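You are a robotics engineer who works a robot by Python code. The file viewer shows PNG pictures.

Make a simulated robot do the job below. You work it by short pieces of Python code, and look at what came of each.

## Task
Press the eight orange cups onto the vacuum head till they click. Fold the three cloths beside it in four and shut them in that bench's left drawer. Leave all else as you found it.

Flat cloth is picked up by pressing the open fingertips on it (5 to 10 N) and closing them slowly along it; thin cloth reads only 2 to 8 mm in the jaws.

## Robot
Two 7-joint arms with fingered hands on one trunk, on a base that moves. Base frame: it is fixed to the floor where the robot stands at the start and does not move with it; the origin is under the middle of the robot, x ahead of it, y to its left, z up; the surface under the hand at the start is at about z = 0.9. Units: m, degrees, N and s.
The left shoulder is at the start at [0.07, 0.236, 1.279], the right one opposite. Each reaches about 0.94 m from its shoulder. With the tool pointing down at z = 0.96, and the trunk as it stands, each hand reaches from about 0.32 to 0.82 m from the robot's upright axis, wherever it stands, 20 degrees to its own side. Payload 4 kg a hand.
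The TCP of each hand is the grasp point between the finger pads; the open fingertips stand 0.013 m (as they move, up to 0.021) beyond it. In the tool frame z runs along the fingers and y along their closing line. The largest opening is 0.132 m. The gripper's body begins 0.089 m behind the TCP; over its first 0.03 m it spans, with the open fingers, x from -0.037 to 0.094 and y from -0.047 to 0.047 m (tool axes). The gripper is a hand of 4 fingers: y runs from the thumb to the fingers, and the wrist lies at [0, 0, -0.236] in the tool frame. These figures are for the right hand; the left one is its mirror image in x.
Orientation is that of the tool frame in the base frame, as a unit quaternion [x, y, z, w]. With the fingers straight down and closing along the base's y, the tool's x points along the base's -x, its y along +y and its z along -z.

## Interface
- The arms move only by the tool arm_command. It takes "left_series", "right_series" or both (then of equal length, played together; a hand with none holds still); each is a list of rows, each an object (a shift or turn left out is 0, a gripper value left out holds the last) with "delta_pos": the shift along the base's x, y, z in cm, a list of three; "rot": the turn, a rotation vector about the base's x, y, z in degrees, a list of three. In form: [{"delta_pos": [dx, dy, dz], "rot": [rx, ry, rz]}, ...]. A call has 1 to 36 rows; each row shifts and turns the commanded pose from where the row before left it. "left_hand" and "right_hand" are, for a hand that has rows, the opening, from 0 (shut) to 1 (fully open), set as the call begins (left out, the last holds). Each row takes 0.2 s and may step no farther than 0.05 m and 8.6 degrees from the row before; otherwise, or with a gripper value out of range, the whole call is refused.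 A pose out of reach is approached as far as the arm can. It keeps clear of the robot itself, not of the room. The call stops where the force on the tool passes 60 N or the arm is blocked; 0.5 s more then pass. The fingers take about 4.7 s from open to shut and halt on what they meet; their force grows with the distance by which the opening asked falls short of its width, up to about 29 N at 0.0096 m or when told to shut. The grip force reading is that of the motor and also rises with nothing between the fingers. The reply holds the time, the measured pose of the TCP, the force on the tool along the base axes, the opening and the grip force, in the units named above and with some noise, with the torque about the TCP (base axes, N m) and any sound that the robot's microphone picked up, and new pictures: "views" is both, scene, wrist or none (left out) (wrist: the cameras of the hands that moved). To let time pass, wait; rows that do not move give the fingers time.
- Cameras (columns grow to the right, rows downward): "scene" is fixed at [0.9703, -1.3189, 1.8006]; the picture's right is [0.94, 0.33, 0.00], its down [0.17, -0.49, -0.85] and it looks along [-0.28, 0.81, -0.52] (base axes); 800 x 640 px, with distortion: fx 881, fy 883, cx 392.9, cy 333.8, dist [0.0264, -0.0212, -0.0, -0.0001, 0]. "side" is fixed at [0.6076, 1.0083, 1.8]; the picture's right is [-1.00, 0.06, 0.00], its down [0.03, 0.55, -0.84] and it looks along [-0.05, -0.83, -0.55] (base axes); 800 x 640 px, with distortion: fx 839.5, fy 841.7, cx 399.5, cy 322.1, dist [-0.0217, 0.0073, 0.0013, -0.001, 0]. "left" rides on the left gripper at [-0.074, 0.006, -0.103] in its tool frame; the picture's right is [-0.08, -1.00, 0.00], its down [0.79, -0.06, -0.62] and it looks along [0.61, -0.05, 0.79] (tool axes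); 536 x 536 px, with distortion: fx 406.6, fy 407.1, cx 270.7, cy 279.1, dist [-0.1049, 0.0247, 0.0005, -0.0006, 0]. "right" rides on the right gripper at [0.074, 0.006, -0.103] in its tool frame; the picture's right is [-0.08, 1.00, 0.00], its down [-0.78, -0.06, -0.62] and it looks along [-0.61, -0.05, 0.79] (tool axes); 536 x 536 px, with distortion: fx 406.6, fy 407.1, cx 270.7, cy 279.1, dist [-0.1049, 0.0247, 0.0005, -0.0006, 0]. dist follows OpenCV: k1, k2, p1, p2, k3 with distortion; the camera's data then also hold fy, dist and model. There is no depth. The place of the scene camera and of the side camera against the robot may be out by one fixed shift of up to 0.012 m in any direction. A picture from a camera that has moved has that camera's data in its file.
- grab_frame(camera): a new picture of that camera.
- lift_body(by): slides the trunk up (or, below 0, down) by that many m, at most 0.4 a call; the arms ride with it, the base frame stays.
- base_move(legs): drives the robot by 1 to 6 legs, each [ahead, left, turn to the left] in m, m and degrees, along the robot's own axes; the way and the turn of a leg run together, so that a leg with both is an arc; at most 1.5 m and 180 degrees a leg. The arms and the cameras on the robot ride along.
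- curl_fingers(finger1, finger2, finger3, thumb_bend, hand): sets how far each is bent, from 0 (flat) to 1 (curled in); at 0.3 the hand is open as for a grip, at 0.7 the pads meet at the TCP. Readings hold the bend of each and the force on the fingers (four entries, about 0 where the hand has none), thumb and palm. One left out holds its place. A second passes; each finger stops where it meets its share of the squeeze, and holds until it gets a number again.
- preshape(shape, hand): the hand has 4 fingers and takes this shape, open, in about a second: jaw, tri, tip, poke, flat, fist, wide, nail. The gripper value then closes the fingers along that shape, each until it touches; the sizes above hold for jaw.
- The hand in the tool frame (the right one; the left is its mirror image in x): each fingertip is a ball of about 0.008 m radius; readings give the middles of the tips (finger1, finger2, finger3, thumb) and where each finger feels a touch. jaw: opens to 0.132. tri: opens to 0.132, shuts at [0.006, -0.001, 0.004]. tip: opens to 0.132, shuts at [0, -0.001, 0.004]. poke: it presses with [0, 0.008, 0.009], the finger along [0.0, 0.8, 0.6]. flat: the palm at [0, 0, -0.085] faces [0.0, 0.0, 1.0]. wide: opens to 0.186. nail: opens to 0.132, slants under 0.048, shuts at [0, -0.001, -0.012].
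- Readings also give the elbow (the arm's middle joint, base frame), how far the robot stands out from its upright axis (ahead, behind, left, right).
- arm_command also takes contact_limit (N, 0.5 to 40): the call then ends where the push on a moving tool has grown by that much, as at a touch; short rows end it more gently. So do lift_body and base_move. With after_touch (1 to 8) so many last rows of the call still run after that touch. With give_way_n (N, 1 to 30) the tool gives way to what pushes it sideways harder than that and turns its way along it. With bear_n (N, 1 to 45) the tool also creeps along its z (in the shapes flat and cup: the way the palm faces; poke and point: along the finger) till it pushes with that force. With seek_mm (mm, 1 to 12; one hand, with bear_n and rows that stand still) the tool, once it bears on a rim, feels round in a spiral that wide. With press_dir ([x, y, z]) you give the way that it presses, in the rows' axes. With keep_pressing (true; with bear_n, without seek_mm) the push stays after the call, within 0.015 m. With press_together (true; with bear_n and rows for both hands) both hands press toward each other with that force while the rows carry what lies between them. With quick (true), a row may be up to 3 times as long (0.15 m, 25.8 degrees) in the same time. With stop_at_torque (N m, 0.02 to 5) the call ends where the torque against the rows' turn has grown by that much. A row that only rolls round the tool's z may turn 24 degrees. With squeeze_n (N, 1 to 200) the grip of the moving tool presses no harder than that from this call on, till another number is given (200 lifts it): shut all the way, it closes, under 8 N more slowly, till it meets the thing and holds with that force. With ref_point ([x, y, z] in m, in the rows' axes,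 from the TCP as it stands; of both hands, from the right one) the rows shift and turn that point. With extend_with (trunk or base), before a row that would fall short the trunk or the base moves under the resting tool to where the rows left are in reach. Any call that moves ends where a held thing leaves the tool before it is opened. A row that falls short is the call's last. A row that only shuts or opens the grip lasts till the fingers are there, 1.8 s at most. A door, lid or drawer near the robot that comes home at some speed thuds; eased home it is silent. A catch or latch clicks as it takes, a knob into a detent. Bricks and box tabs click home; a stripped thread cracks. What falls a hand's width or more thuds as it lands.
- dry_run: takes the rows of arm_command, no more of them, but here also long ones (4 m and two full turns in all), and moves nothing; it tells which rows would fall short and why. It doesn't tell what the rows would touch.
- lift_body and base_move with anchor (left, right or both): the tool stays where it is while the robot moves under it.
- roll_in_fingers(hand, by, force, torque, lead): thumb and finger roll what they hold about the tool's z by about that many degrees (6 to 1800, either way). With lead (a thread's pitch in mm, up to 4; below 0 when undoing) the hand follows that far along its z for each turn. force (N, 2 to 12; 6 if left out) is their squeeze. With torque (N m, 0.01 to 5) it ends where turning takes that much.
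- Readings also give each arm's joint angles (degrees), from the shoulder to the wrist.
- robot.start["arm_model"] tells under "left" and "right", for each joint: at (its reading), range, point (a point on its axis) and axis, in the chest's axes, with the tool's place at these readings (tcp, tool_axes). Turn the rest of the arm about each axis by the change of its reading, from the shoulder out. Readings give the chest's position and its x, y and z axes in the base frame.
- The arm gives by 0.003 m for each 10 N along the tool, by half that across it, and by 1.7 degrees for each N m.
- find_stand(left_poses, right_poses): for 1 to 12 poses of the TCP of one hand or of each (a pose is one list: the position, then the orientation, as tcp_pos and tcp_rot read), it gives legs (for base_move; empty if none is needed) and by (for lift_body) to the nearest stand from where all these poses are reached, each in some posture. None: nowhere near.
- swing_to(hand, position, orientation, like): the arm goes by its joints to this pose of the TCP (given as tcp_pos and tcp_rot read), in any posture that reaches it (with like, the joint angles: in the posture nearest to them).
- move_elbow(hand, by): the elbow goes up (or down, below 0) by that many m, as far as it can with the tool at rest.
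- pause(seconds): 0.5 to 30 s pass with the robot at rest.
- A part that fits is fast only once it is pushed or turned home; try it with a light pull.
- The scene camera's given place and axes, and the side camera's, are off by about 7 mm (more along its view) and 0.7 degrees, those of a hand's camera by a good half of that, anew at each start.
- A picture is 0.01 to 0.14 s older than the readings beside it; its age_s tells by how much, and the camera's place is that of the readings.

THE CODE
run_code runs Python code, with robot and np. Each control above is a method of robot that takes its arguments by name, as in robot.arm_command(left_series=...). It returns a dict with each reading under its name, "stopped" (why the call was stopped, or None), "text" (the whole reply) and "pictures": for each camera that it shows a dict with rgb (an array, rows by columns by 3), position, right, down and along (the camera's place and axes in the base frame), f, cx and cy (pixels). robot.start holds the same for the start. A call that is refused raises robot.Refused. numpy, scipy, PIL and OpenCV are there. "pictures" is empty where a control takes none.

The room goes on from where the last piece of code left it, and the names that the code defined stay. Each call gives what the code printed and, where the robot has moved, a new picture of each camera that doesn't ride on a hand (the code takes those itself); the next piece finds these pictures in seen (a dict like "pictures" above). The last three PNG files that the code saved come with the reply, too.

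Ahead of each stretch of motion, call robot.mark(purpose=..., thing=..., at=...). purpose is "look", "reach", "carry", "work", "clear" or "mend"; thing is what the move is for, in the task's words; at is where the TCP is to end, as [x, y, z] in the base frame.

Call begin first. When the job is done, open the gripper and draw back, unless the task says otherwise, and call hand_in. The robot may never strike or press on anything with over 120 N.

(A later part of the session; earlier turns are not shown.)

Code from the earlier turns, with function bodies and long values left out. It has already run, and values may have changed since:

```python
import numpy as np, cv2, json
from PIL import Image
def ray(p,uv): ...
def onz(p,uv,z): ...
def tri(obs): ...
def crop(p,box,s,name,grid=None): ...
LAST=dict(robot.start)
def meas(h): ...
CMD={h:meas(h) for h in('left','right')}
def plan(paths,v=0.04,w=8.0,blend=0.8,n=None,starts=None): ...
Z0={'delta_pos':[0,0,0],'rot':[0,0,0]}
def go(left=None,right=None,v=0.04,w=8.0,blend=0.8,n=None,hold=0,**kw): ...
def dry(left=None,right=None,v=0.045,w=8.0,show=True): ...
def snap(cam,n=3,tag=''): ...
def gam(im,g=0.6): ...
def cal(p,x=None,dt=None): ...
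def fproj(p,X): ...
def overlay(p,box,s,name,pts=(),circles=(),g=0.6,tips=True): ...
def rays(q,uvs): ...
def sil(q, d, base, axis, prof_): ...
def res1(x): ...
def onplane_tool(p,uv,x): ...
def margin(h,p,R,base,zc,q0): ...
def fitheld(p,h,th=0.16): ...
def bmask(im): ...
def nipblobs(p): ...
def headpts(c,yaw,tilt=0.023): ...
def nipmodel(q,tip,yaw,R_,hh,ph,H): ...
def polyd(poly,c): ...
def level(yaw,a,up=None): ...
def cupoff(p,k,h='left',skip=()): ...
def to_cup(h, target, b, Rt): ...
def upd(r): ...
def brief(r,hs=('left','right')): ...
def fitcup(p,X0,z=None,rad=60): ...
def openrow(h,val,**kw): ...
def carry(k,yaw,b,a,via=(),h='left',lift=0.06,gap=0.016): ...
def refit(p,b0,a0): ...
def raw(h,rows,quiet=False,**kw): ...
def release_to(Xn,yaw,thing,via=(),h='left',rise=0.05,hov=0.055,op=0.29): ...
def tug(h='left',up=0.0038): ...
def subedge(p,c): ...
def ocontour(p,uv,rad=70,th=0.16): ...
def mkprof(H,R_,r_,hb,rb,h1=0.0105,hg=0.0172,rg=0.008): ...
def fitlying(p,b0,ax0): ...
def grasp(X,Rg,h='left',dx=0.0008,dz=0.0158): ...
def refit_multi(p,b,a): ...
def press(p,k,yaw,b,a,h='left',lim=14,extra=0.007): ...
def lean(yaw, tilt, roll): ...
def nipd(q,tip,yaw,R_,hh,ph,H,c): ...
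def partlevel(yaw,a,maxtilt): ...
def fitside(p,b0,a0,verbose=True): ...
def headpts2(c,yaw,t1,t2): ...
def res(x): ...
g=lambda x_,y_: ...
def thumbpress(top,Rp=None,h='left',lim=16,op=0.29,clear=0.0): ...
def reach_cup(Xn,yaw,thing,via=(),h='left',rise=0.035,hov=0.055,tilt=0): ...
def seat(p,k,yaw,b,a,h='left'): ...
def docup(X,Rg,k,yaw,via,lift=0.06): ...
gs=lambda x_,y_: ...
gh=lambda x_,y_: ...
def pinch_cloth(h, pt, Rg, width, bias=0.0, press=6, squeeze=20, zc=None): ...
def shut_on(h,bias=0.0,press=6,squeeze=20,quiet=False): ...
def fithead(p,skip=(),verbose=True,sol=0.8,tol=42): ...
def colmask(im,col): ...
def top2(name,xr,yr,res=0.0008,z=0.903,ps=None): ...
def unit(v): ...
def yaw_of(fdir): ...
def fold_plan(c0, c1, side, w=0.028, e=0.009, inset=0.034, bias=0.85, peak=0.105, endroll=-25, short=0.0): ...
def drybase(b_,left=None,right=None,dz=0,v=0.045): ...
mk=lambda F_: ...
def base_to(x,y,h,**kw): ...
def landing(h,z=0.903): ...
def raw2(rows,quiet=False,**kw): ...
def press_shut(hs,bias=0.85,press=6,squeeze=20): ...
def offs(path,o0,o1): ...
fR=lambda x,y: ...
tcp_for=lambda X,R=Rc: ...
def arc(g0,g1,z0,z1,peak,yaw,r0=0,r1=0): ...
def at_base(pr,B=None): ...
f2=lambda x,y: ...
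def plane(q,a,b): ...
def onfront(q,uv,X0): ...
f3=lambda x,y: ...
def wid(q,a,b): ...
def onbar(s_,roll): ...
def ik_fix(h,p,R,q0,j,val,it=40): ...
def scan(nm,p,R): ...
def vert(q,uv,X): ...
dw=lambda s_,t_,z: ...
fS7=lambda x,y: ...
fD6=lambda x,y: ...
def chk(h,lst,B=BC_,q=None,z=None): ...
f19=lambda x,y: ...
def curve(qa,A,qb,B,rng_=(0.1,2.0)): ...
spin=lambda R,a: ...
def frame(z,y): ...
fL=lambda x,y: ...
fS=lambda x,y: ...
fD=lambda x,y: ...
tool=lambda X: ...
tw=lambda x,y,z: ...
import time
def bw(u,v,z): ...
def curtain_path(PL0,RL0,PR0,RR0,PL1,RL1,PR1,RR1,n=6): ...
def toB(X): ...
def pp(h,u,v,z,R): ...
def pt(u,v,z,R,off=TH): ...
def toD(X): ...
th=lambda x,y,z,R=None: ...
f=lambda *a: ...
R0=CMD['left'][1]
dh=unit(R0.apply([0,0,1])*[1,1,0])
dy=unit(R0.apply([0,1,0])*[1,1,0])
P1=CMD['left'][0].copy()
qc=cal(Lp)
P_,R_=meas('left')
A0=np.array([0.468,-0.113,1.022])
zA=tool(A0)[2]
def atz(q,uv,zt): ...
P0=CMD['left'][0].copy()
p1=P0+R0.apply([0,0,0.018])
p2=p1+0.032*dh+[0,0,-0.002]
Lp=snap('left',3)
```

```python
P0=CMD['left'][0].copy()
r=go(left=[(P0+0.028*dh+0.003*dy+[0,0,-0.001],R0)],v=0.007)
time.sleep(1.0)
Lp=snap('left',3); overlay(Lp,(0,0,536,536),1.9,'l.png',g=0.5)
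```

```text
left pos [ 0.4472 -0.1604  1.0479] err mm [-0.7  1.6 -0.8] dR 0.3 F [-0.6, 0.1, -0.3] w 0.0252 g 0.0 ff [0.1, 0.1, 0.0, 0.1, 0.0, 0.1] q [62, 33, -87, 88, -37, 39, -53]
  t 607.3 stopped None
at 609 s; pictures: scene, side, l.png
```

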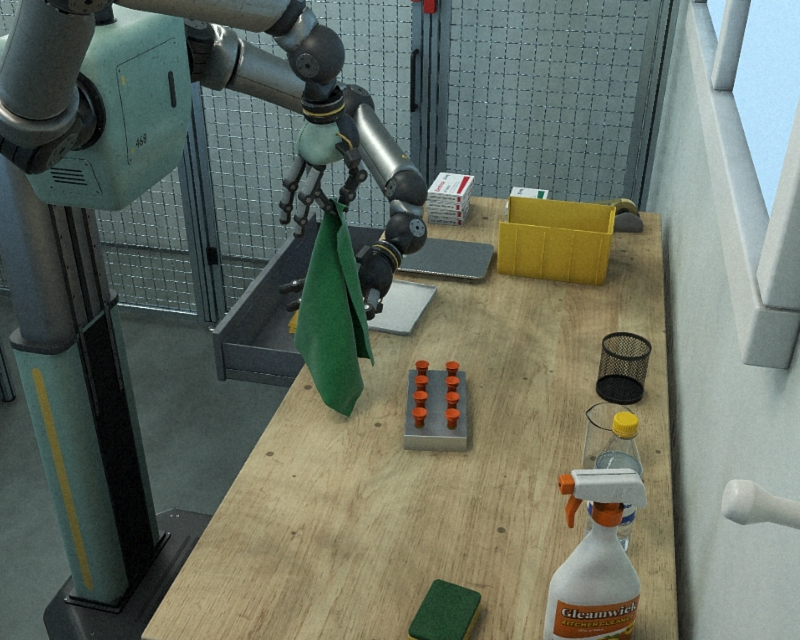

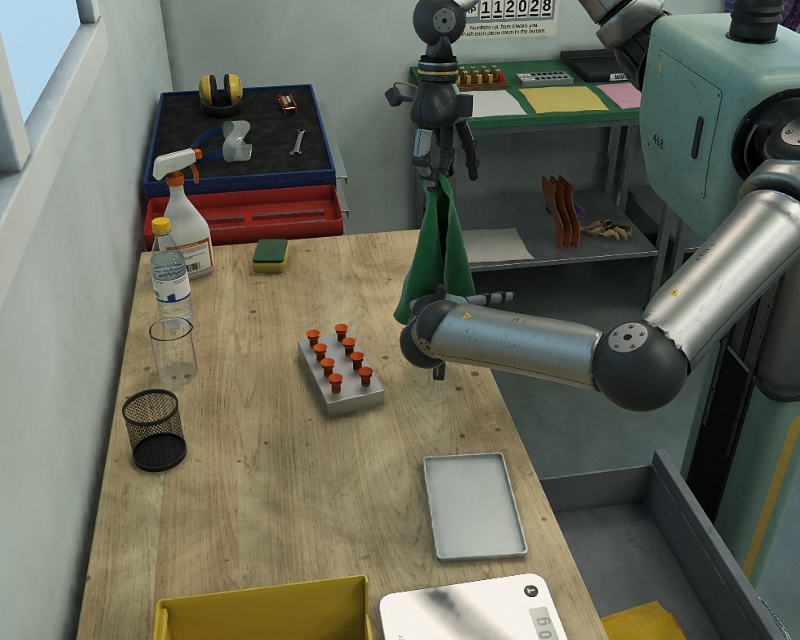

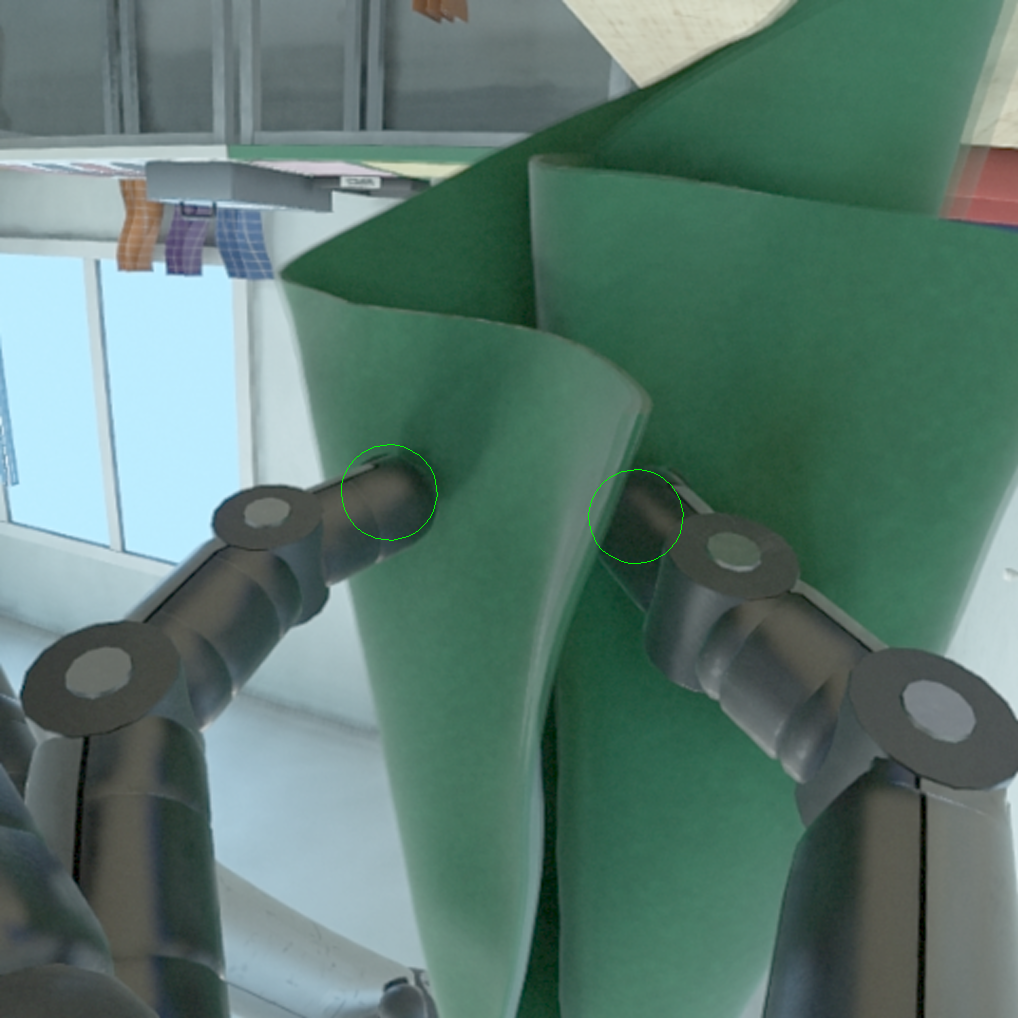

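```python
time.sleep(2.0)
Lp=snap('left',3); overlay(Lp,(130,100,430,400),3.4,'l.png',g=0.5)
qc=cal(Lp); P_,R_=meas('left')
o,d=ray(qc,f(648,410)); print([ (round(t,3),round(float(np.linalg.norm(o+t*d-np.array([0.476,-0.177,1.259]))),4),round((o+t*d)[2],4),tool(o+t*d).round(3)) for t in(0.09,0.10,0.11,0.12,0.13)])
```

```text
[(0.09, 0.2407, np.float64(1.0226), array([-0.034, -0.014, -0.023])), (0.1, 0.2374, np.float64(1.0243), array([-0.03 , -0.016, -0.015])), (0.11, 0.2345, np.float64(1.026), array([-0.025, -0.018, -0.006])), (0.12, 0.2319, np.float64(1.0277), array([-0.02 , -0.02 ,  0.002])), (0.13, 0.2298, np.float64(1.0294), array([-0.016, -0.022,  0.011]))]
at 611 s; pictures: l.png
```

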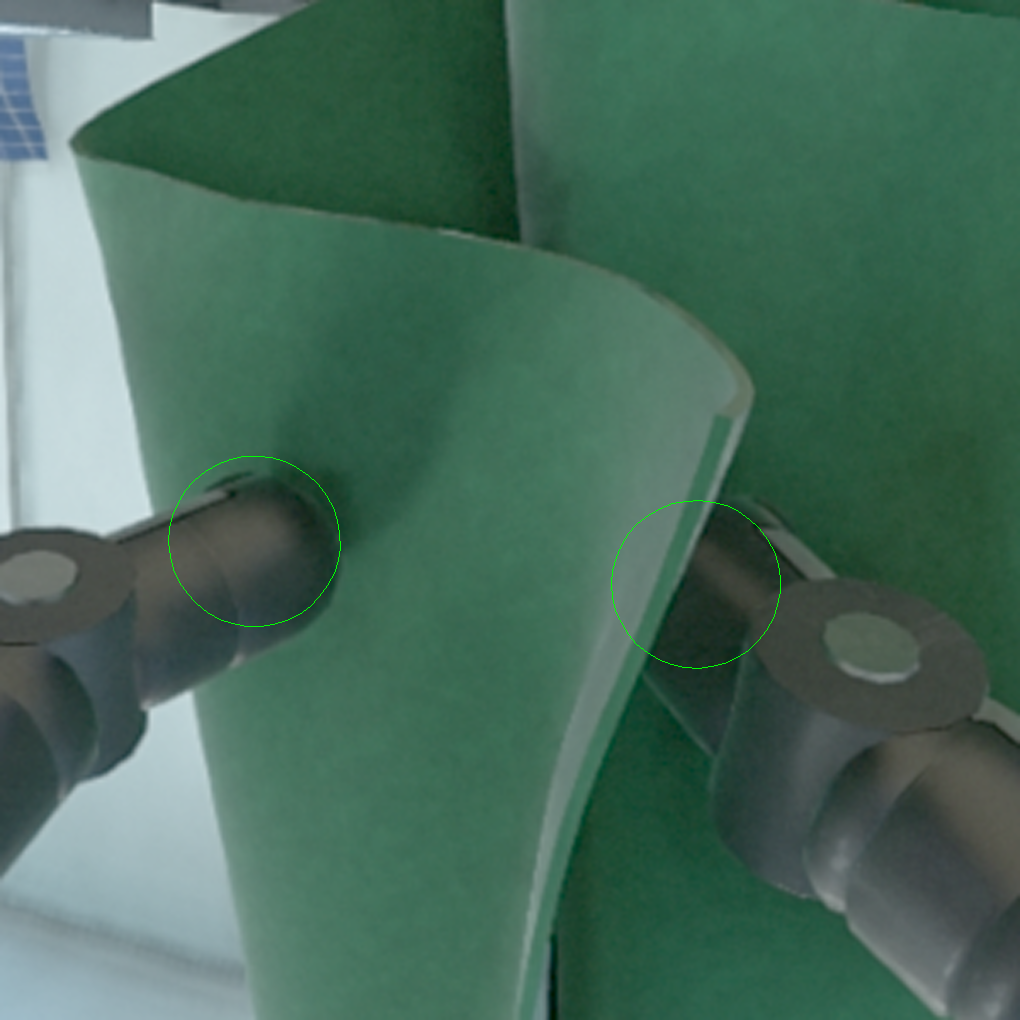

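```python
P0=CMD['left'][0].copy()
robot.mark(purpose='work',thing='green cloth',at=list(P0))
r=go(left=[(P0+R0.apply([-0.009,-0.002,-0.007]),R0)],v=0.004,quiet=True)
step=R0.apply([0,-0.006,0])/5*100
r=raw('left',[{'delta_pos':list(step)}]*5+[Z0]*3,left_hand=0.0,squeeze_n=20)
time.sleep(1.0); Lp=snap('left',3); overlay(Lp,(130,100,430,400),3.4,'l.png',g=0.5); print(LAST['left_fingertips'])
```

```text
left pos [ 0.4571 -0.1532  1.0408] err mm [-0.4  1.5 -0.1] dR 0.4 F [-0.8, -0.1, -0.7] w 0.0 g 20.3 ff [0.1, 0.1, 0.0, 0.0, 0.0, 0.1] q [62, 32, -88, 85, -38, 41, -54]
  t 614.2 stopped None 
[[-0.0227, 0.0945, -0.0064], [-0.0004, 0.01, 0.0061], [0.0227, 0.0912, -0.0033], [0.0, -0.0065, 0.0042]]
at 616 s; pictures: scene, side, l.png
```

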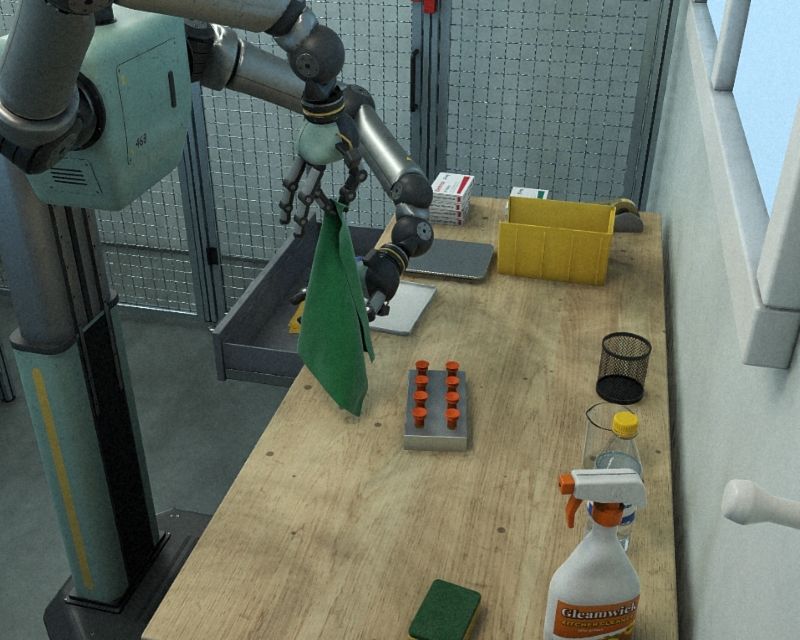

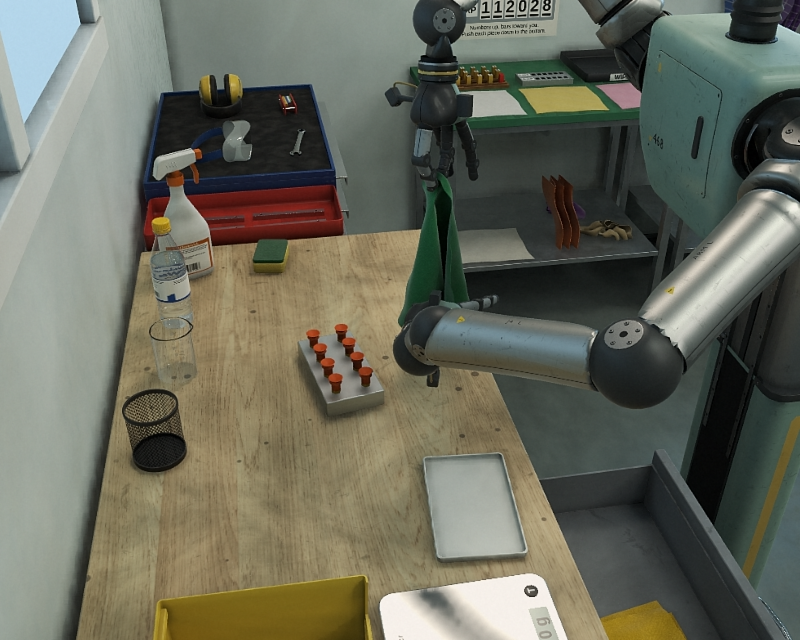

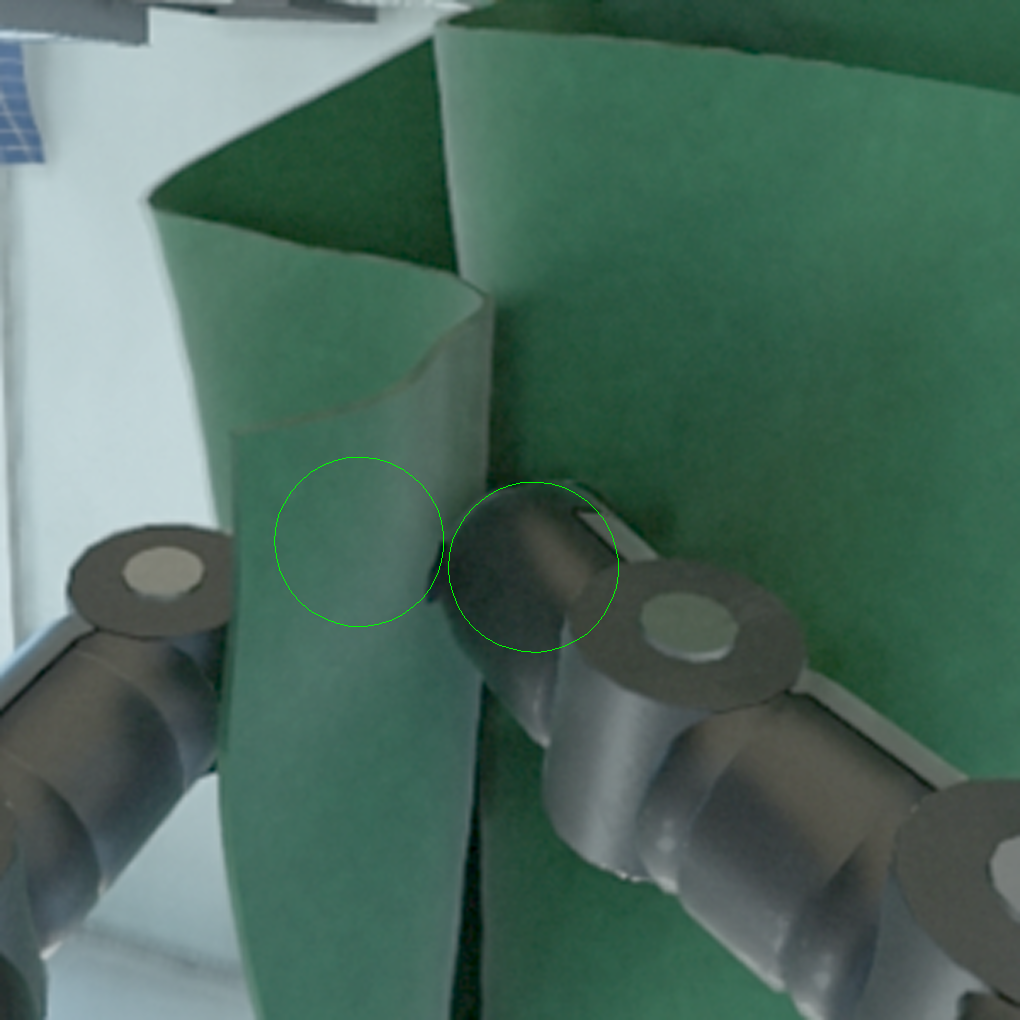

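```python
PINCH={'left':np.array([0,0.002,0.005]),'right':np.array([0,-0.001,0.005])}
PR0,RR0=CMD['right']; PL0,RL0=CMD['left']
print(np.linalg.norm(PR0+RR0.apply(PINCH['right'])-PL0-RL0.apply(PINCH['left'])))
PL1,RL1=pp('left',0.05,0.118,1.186,lean(96,-5,0)); PR1,RR1=pp('right',0.05,-0.099,1.195,lean(96,-8,0))
Lc,Rc=curtain_path(PL0,RL0,PR0,RR0,PL1,RL1,PR1,RR1)
ps=plan({'left':Lc,'right':Rc},0.022,5)
print([round(float(np.linalg.norm(a[0]+a[1].apply(PINCH['left'])-b[0]-b[1].apply(PINCH['right']))),3) for a,b in zip(ps['left'],ps['right'])])
for a,b in zip(Lc,Rc): print(a[0].round(3),b[0].round(3))
r=dry(left=Lc,right=Rc)
```

```text
0.22033841777051397
[0.219, 0.216, 0.213, 0.211, 0.209, 0.207, 0.206, 0.205, 0.205, 0.205, 0.205, 0.206, 0.208, 0.21, 0.211, 0.213, 0.216, 0.217]
[ 0.446 -0.114  1.058] [ 0.467 -0.19   1.26 ]
[ 0.436 -0.082  1.081] [ 0.458 -0.2    1.255]
[ 0.427 -0.057  1.106] [ 0.45  -0.21   1.246]
[ 0.418 -0.038  1.133] [ 0.441 -0.219  1.234]
[ 0.411 -0.026  1.162] [ 0.433 -0.229  1.219]
[ 0.405 -0.023  1.191] [ 0.425 -0.239  1.2  ]
DRY: every row is in reach
left fingertips at the last pose, as now bent (base frame): [[0.325, -0.009, 1.19], [0.395, -0.025, 1.186], [0.328, -0.055, 1.187], [0.411, -0.023, 1.188]]
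right fingertips at the last pose, as now bent (base frame): [[0.349, -0.269, 1.194], [0.421, -0.238, 1.195], [0.344, -0.224, 1.202], [0.433, -0.237, 1.198]]
at 616 s; pictures: scene, side
```

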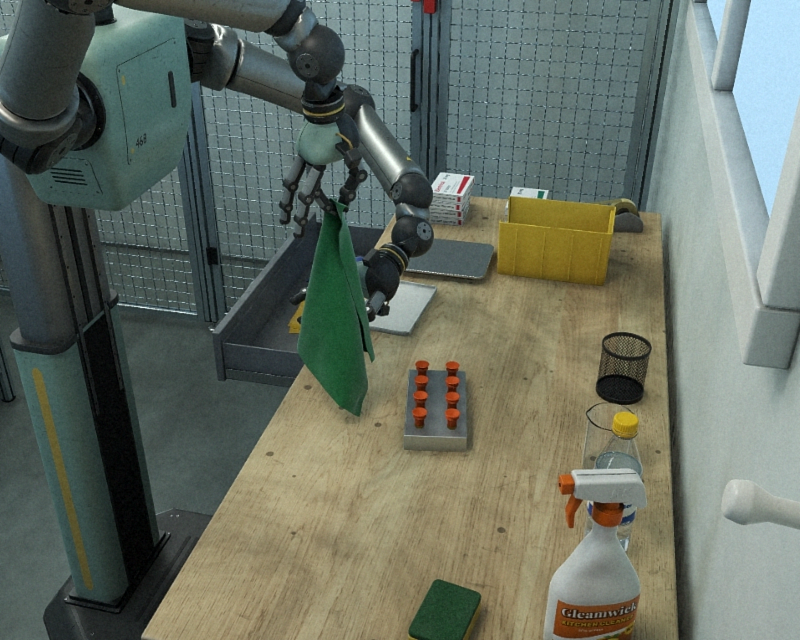

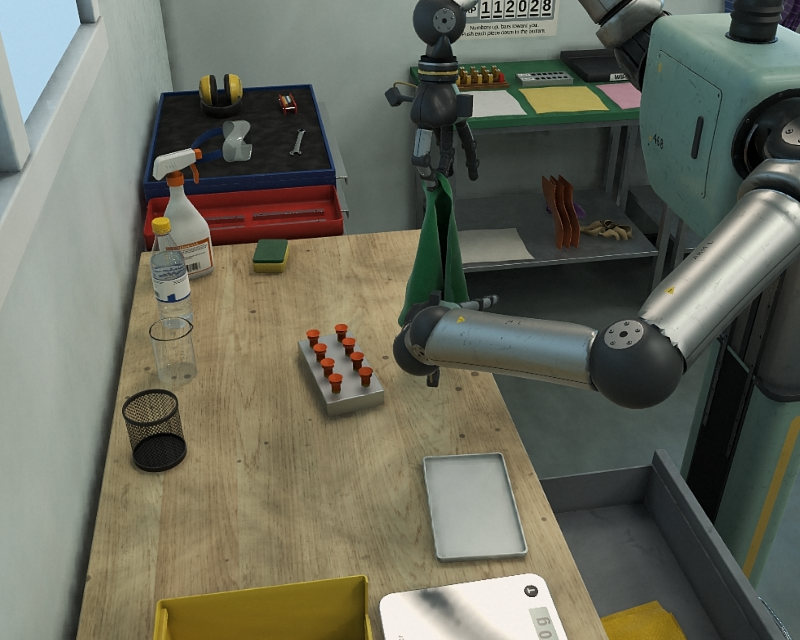

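```python
robot.mark(purpose='work',thing='green cloth',at=list(PL1))
r=go(left=Lc,right=Rc,v=0.018,w=4)
time.sleep(2.5)
S=snap('scene',3); D=snap('side',3); Lp=snap('left'); Rp=snap('right')
a=overlay(Lp,(0,0,536,536),1.0,None,g=0.5); b=overlay(Rp,(0,0,536,536),1.0,None,g=0.5); Image.fromarray(np.hstack([a,b])).save('l.png')
crop(gam(S['rgb'],0.6),(230,160,390,420),4,'s.png',grid=20)
crop(gam(D['rgb'],0.5),(420,170,560,430),4,'d.png',grid=20)
```

```text
left pos [ 0.4056 -0.0235  1.191 ] err mm [-0.3  0.8 -0. ] dR 0.3 F [1.4, -0.2, 0.3] w 0.0 g 20.2 ff [0.0, 0.0, 0.1, 0.1, 0.0, 0.0] q [119, 18, -103, 117, -79, 24, 8]
right pos [ 0.4237 -0.2379  1.2018] err mm [ 1.  -1.2 -1.8] dR 0.3 F [1.6, -2.5, -0.6] w 0.0 g 19.2 ff [0.0, 0.2, 0.0, 0.0, 0.0, 0.0] q [138, 40, -126, 129, -57, 26, -3]
  t 621.2 stopped None
at 622 s; pictures: scene, side, l.png, s.png, d.png
```

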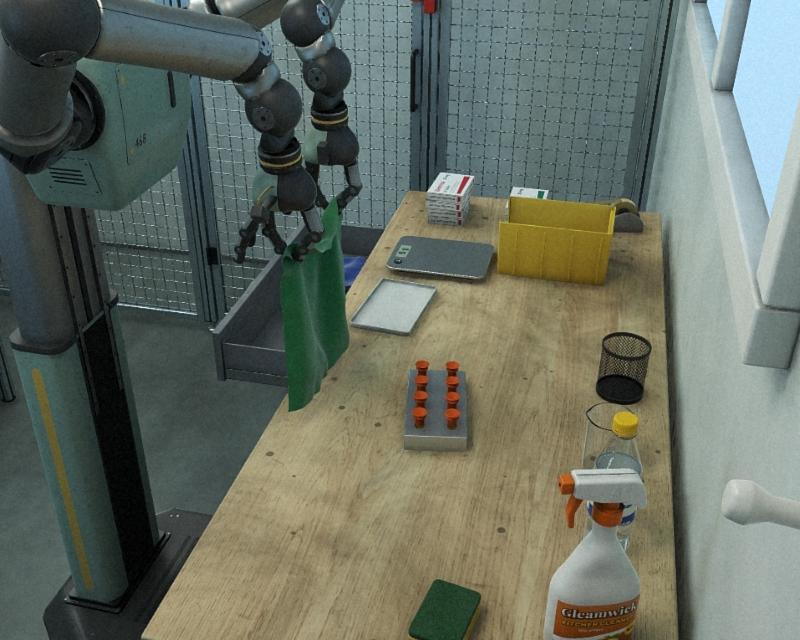

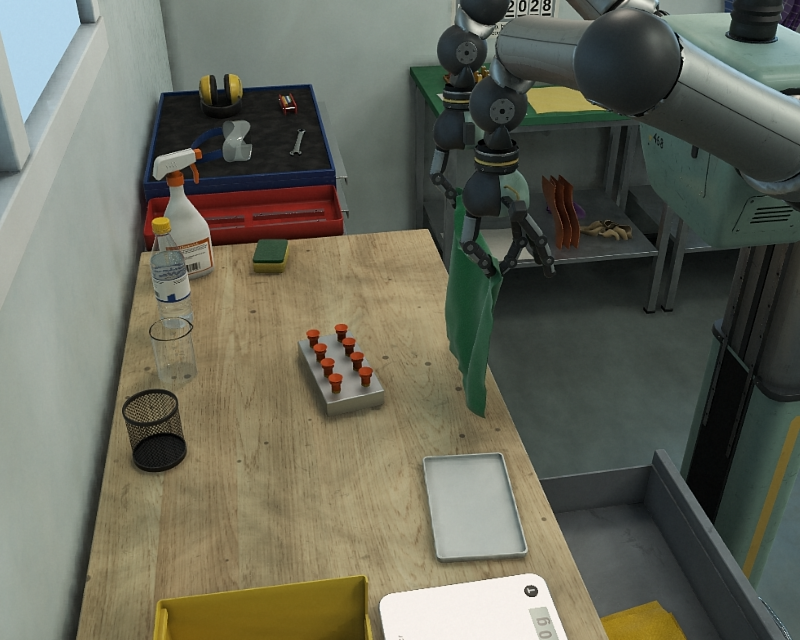

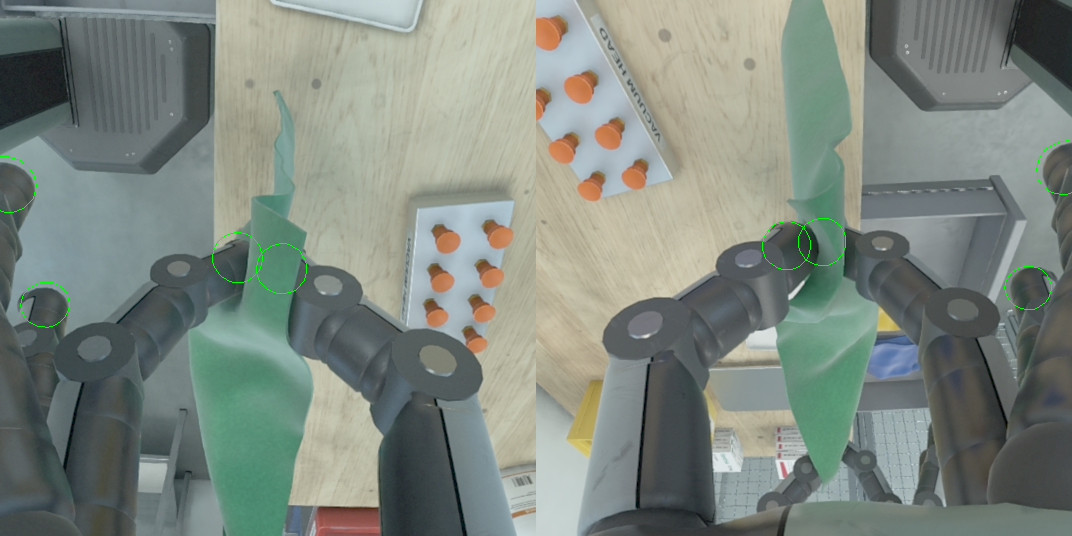

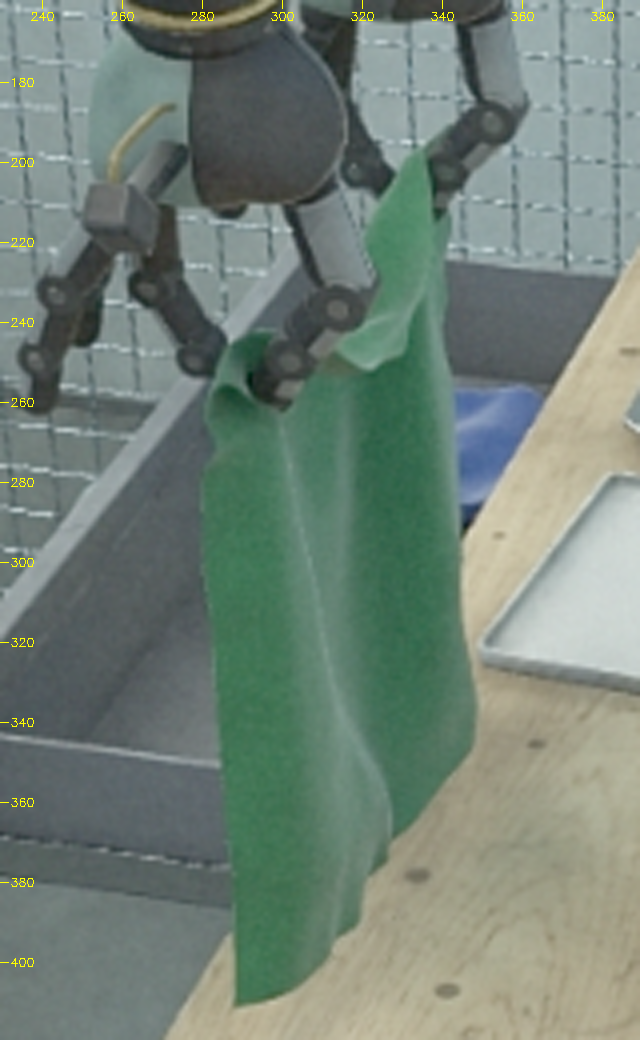

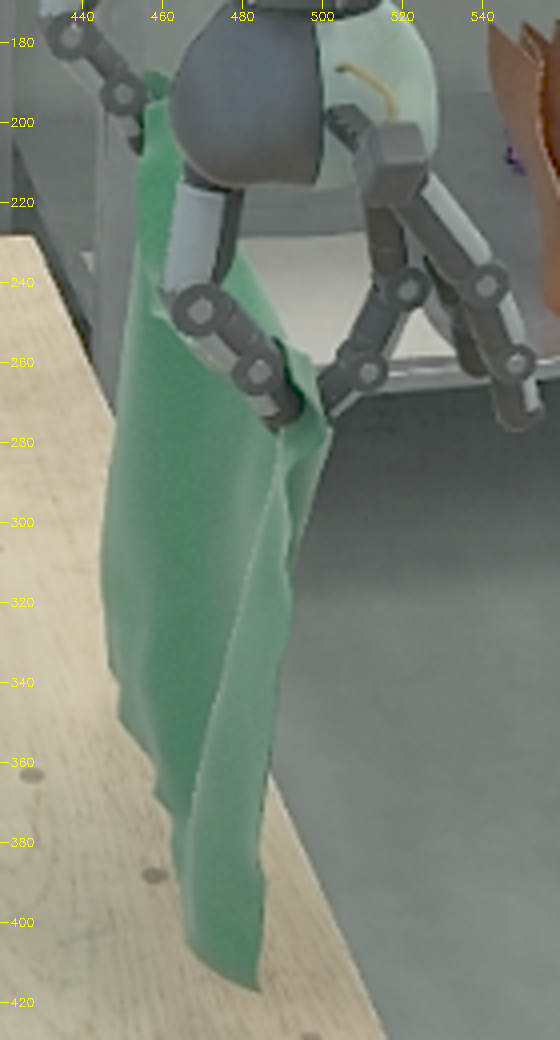

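```python
qs,qd,ql,qr=cal(S),cal(D),cal(Lp),cal(Rp)
X,e=tri([(ql,(275,91)),(qd,(484.5,417.5))]); print('D',toB(X),e); Dg=X
for z in (0.92,0.93,0.94,0.95): print('C?',toB(onz(qs,(288,411),z)), fproj(qr,onz(qs,(288,411),z)).round(), fproj(qd,onz(qs,(288,411),z)).round())
print([toB(meas(h)[0]+meas(h)[1].apply(PINCH[h])) for h in('left','right')])
overlay(Rp,(180,0,380,360),2.8,'r.png',g=0.5,tips=False); overlay(Lp,(160,60,360,420),2.8,'l.png',g=0.5,tips=False)
```

```text
D [0.054 0.135 0.93 ] [0.0024, 0.0024]
C? [ 0.029 -0.117  0.92 ] [[290.  -3.]] [[462. 333.]]
C? [ 0.034 -0.13   0.93 ] [[284. -18.]] [[457. 325.]]
C? [ 0.04  -0.143  0.94 ] [[276. -35.]] [[453. 317.]]
C? [ 0.045 -0.155  0.95 ] [[268. -53.]] [[449. 309.]]
[array([0.05 , 0.117, 1.186]), array([ 0.049, -0.098,  1.197])]
at 622 s; pictures: r.png, l.png
```

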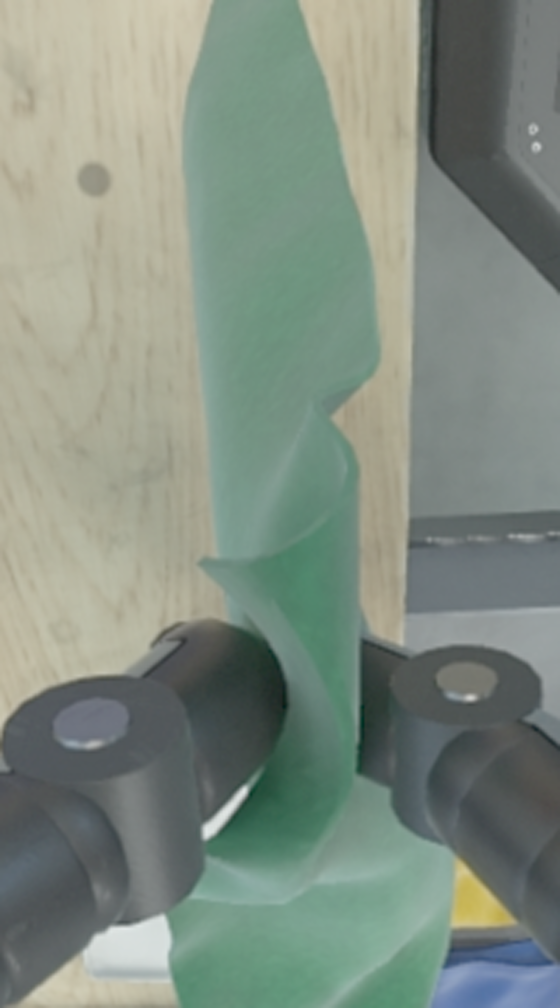

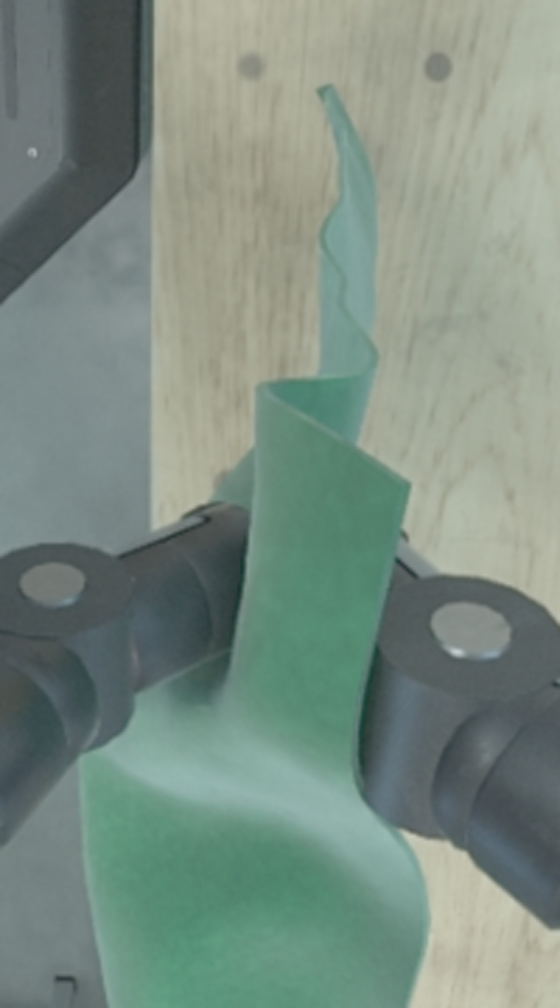

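```python
way=[(0.036,1.172,-3,-9),(0.046,1.155,-3,-10),(0.09,1.125,-3,-10),(0.145,1.085,-3,-10),(0.176,1.055,-3,-10)]
L=[pp('left',u,0.121,z,lean(96,a,-3)) for u,z,a,b in way]; Rr=[pp('right',u+0.004,-0.100,z+0.006,lean(96,b,-3)) for u,z,a,b in way]
r=dry(left=L,right=Rr,show=False); assert 'every row' in r['text'], r['text']
robot.mark(purpose='work',thing='green cloth',at=list(L[-1][0]))
r=go(left=L,right=Rr,v=0.013,w=4)
time.sleep(1.0)
S=snap('scene',4); D=snap('side',4); Lp=snap('left'); Rp=snap('right')
a=overlay(Lp,(0,0,536,536),1.0,None,g=0.5); b=overlay(Rp,(0,0,536,536),1.0,None,g=0.5); Image.fromarray(np.hstack([a,b])).save('l.png')
crop(gam(S['rgb'],0.6),(260,250,440,450),4.5,'s.png',grid=20)
crop(gam(D['rgb'],0.5),(340,260,540,460),4.5,'d.png',grid=20)
```

```text
left pos [ 0.5297 -0.008   1.0605] err mm [ 0.4  1.4 -0.4] dR 0.3 F [1.3, -0.3, 0.3] w 0.0 g 19.8 ff [0.0, 0.0, 0.0, 0.0, 0.0, 0.0] q [109, 11, -122, 93, -64, 13, -9]
right pos [ 0.5529 -0.2253  1.0673] err mm [ 1.  -1.7 -1.4] dR 0.1 F [1.4, -2.3, -0.3] w 0.0 g 19.9 ff [0.0, 0.0, 0.0, 0.0, 0.0, 0.0] q [112, 34, -126, 103, -52, 13, -22]
  t 626.3 stopped None
at 627 s; pictures: scene, side, l.png, s.png, d.png
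```

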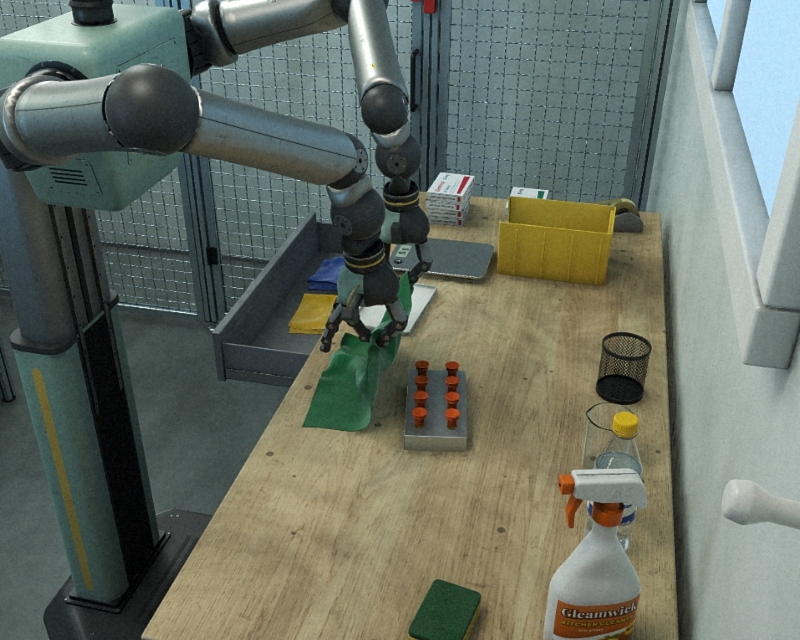

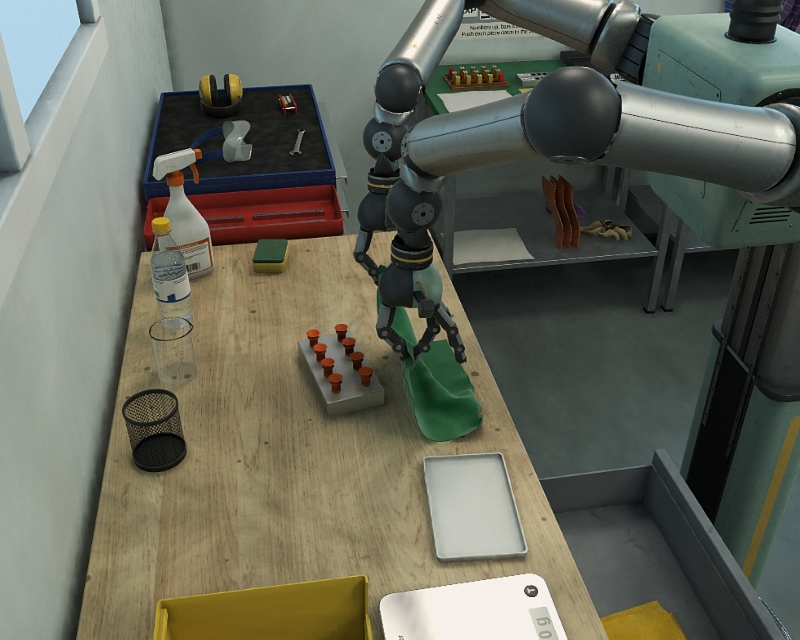

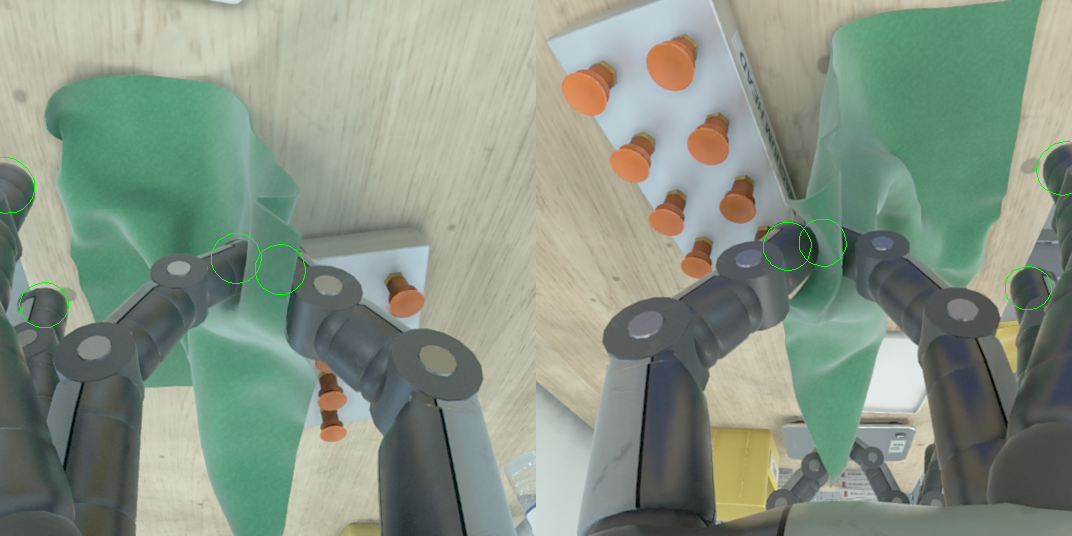

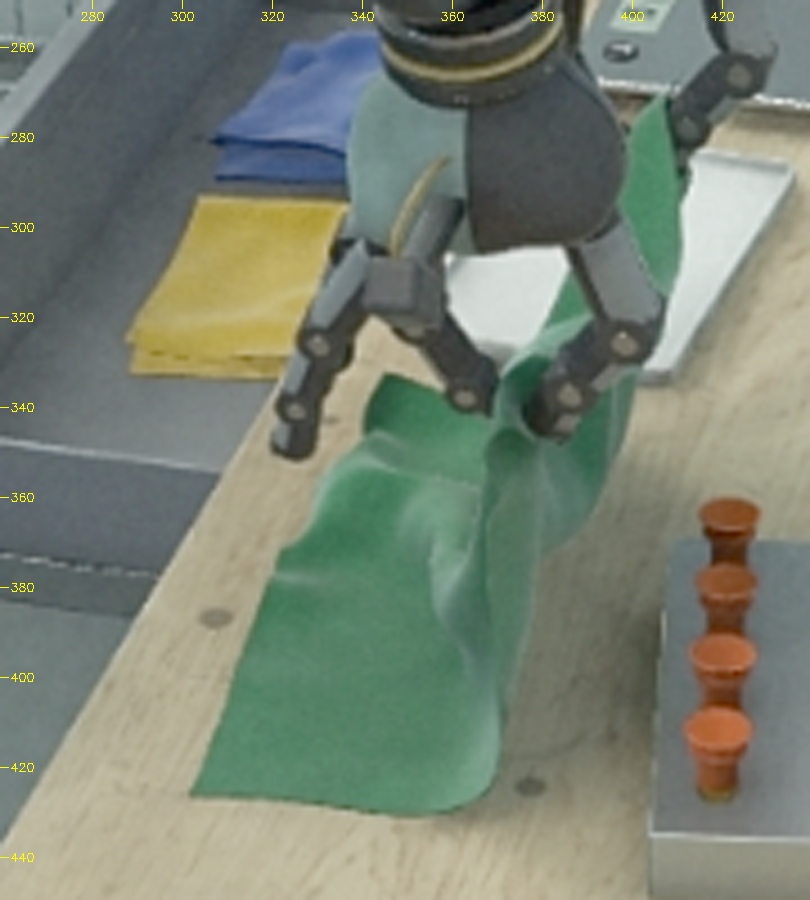

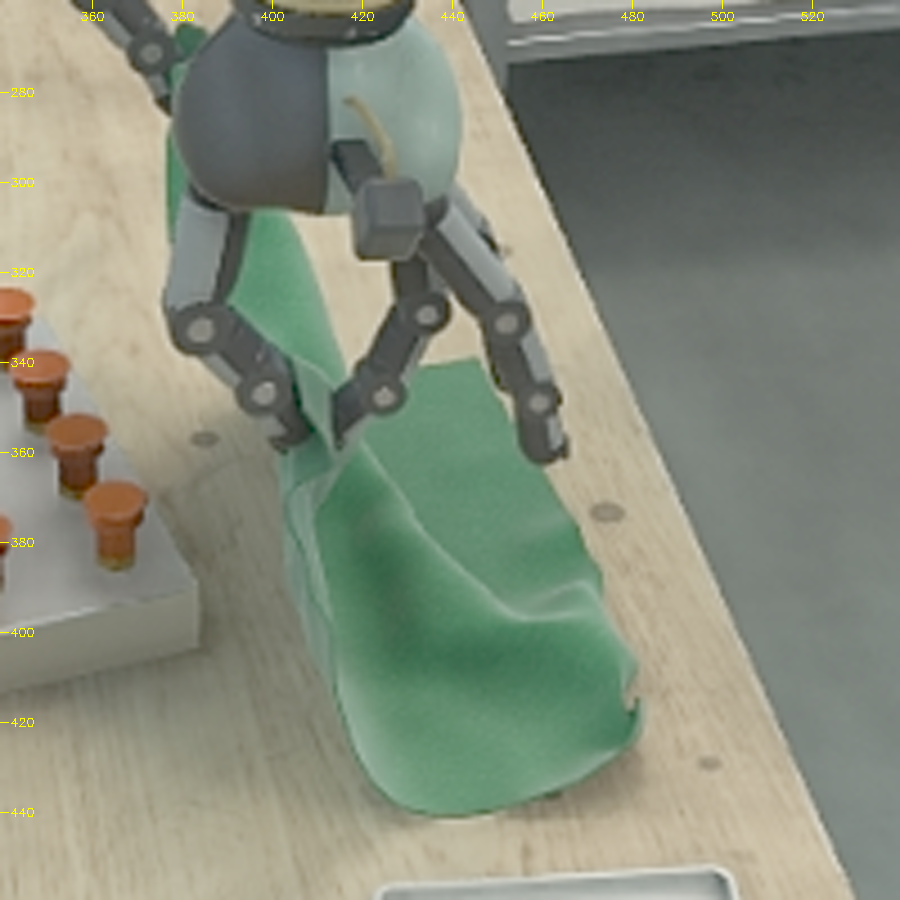

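```python
overlay(Lp,(0,40,320,400),2.8,'l.png',g=0.5,tips=False); overlay(Rp,(250,0,536,330),2.8,'r.png',g=0.5,tips=False)
ql,qr,qs,qd=cal(Lp),cal(Rp),cal(S),cal(D)
print('C',toB(onz(qs,(302,426),0.902)),toB(onz(qd,(446,339),0.902)))
print('curl',toB(tri([(ql,(47,110)),(qd,(482,420))])[0]),'edge',toB(onz(ql,(130,76),0.903)),toB(onz(qd,(440,441),0.903)))
```

```text
C [ 0.057 -0.129  0.902] [ 0.056 -0.129  0.902]
curl [0.056 0.134 0.923] edge [0.102 0.151 0.903] [0.127 0.149 0.903]
at 627 s; pictures: l.png, r.png
```

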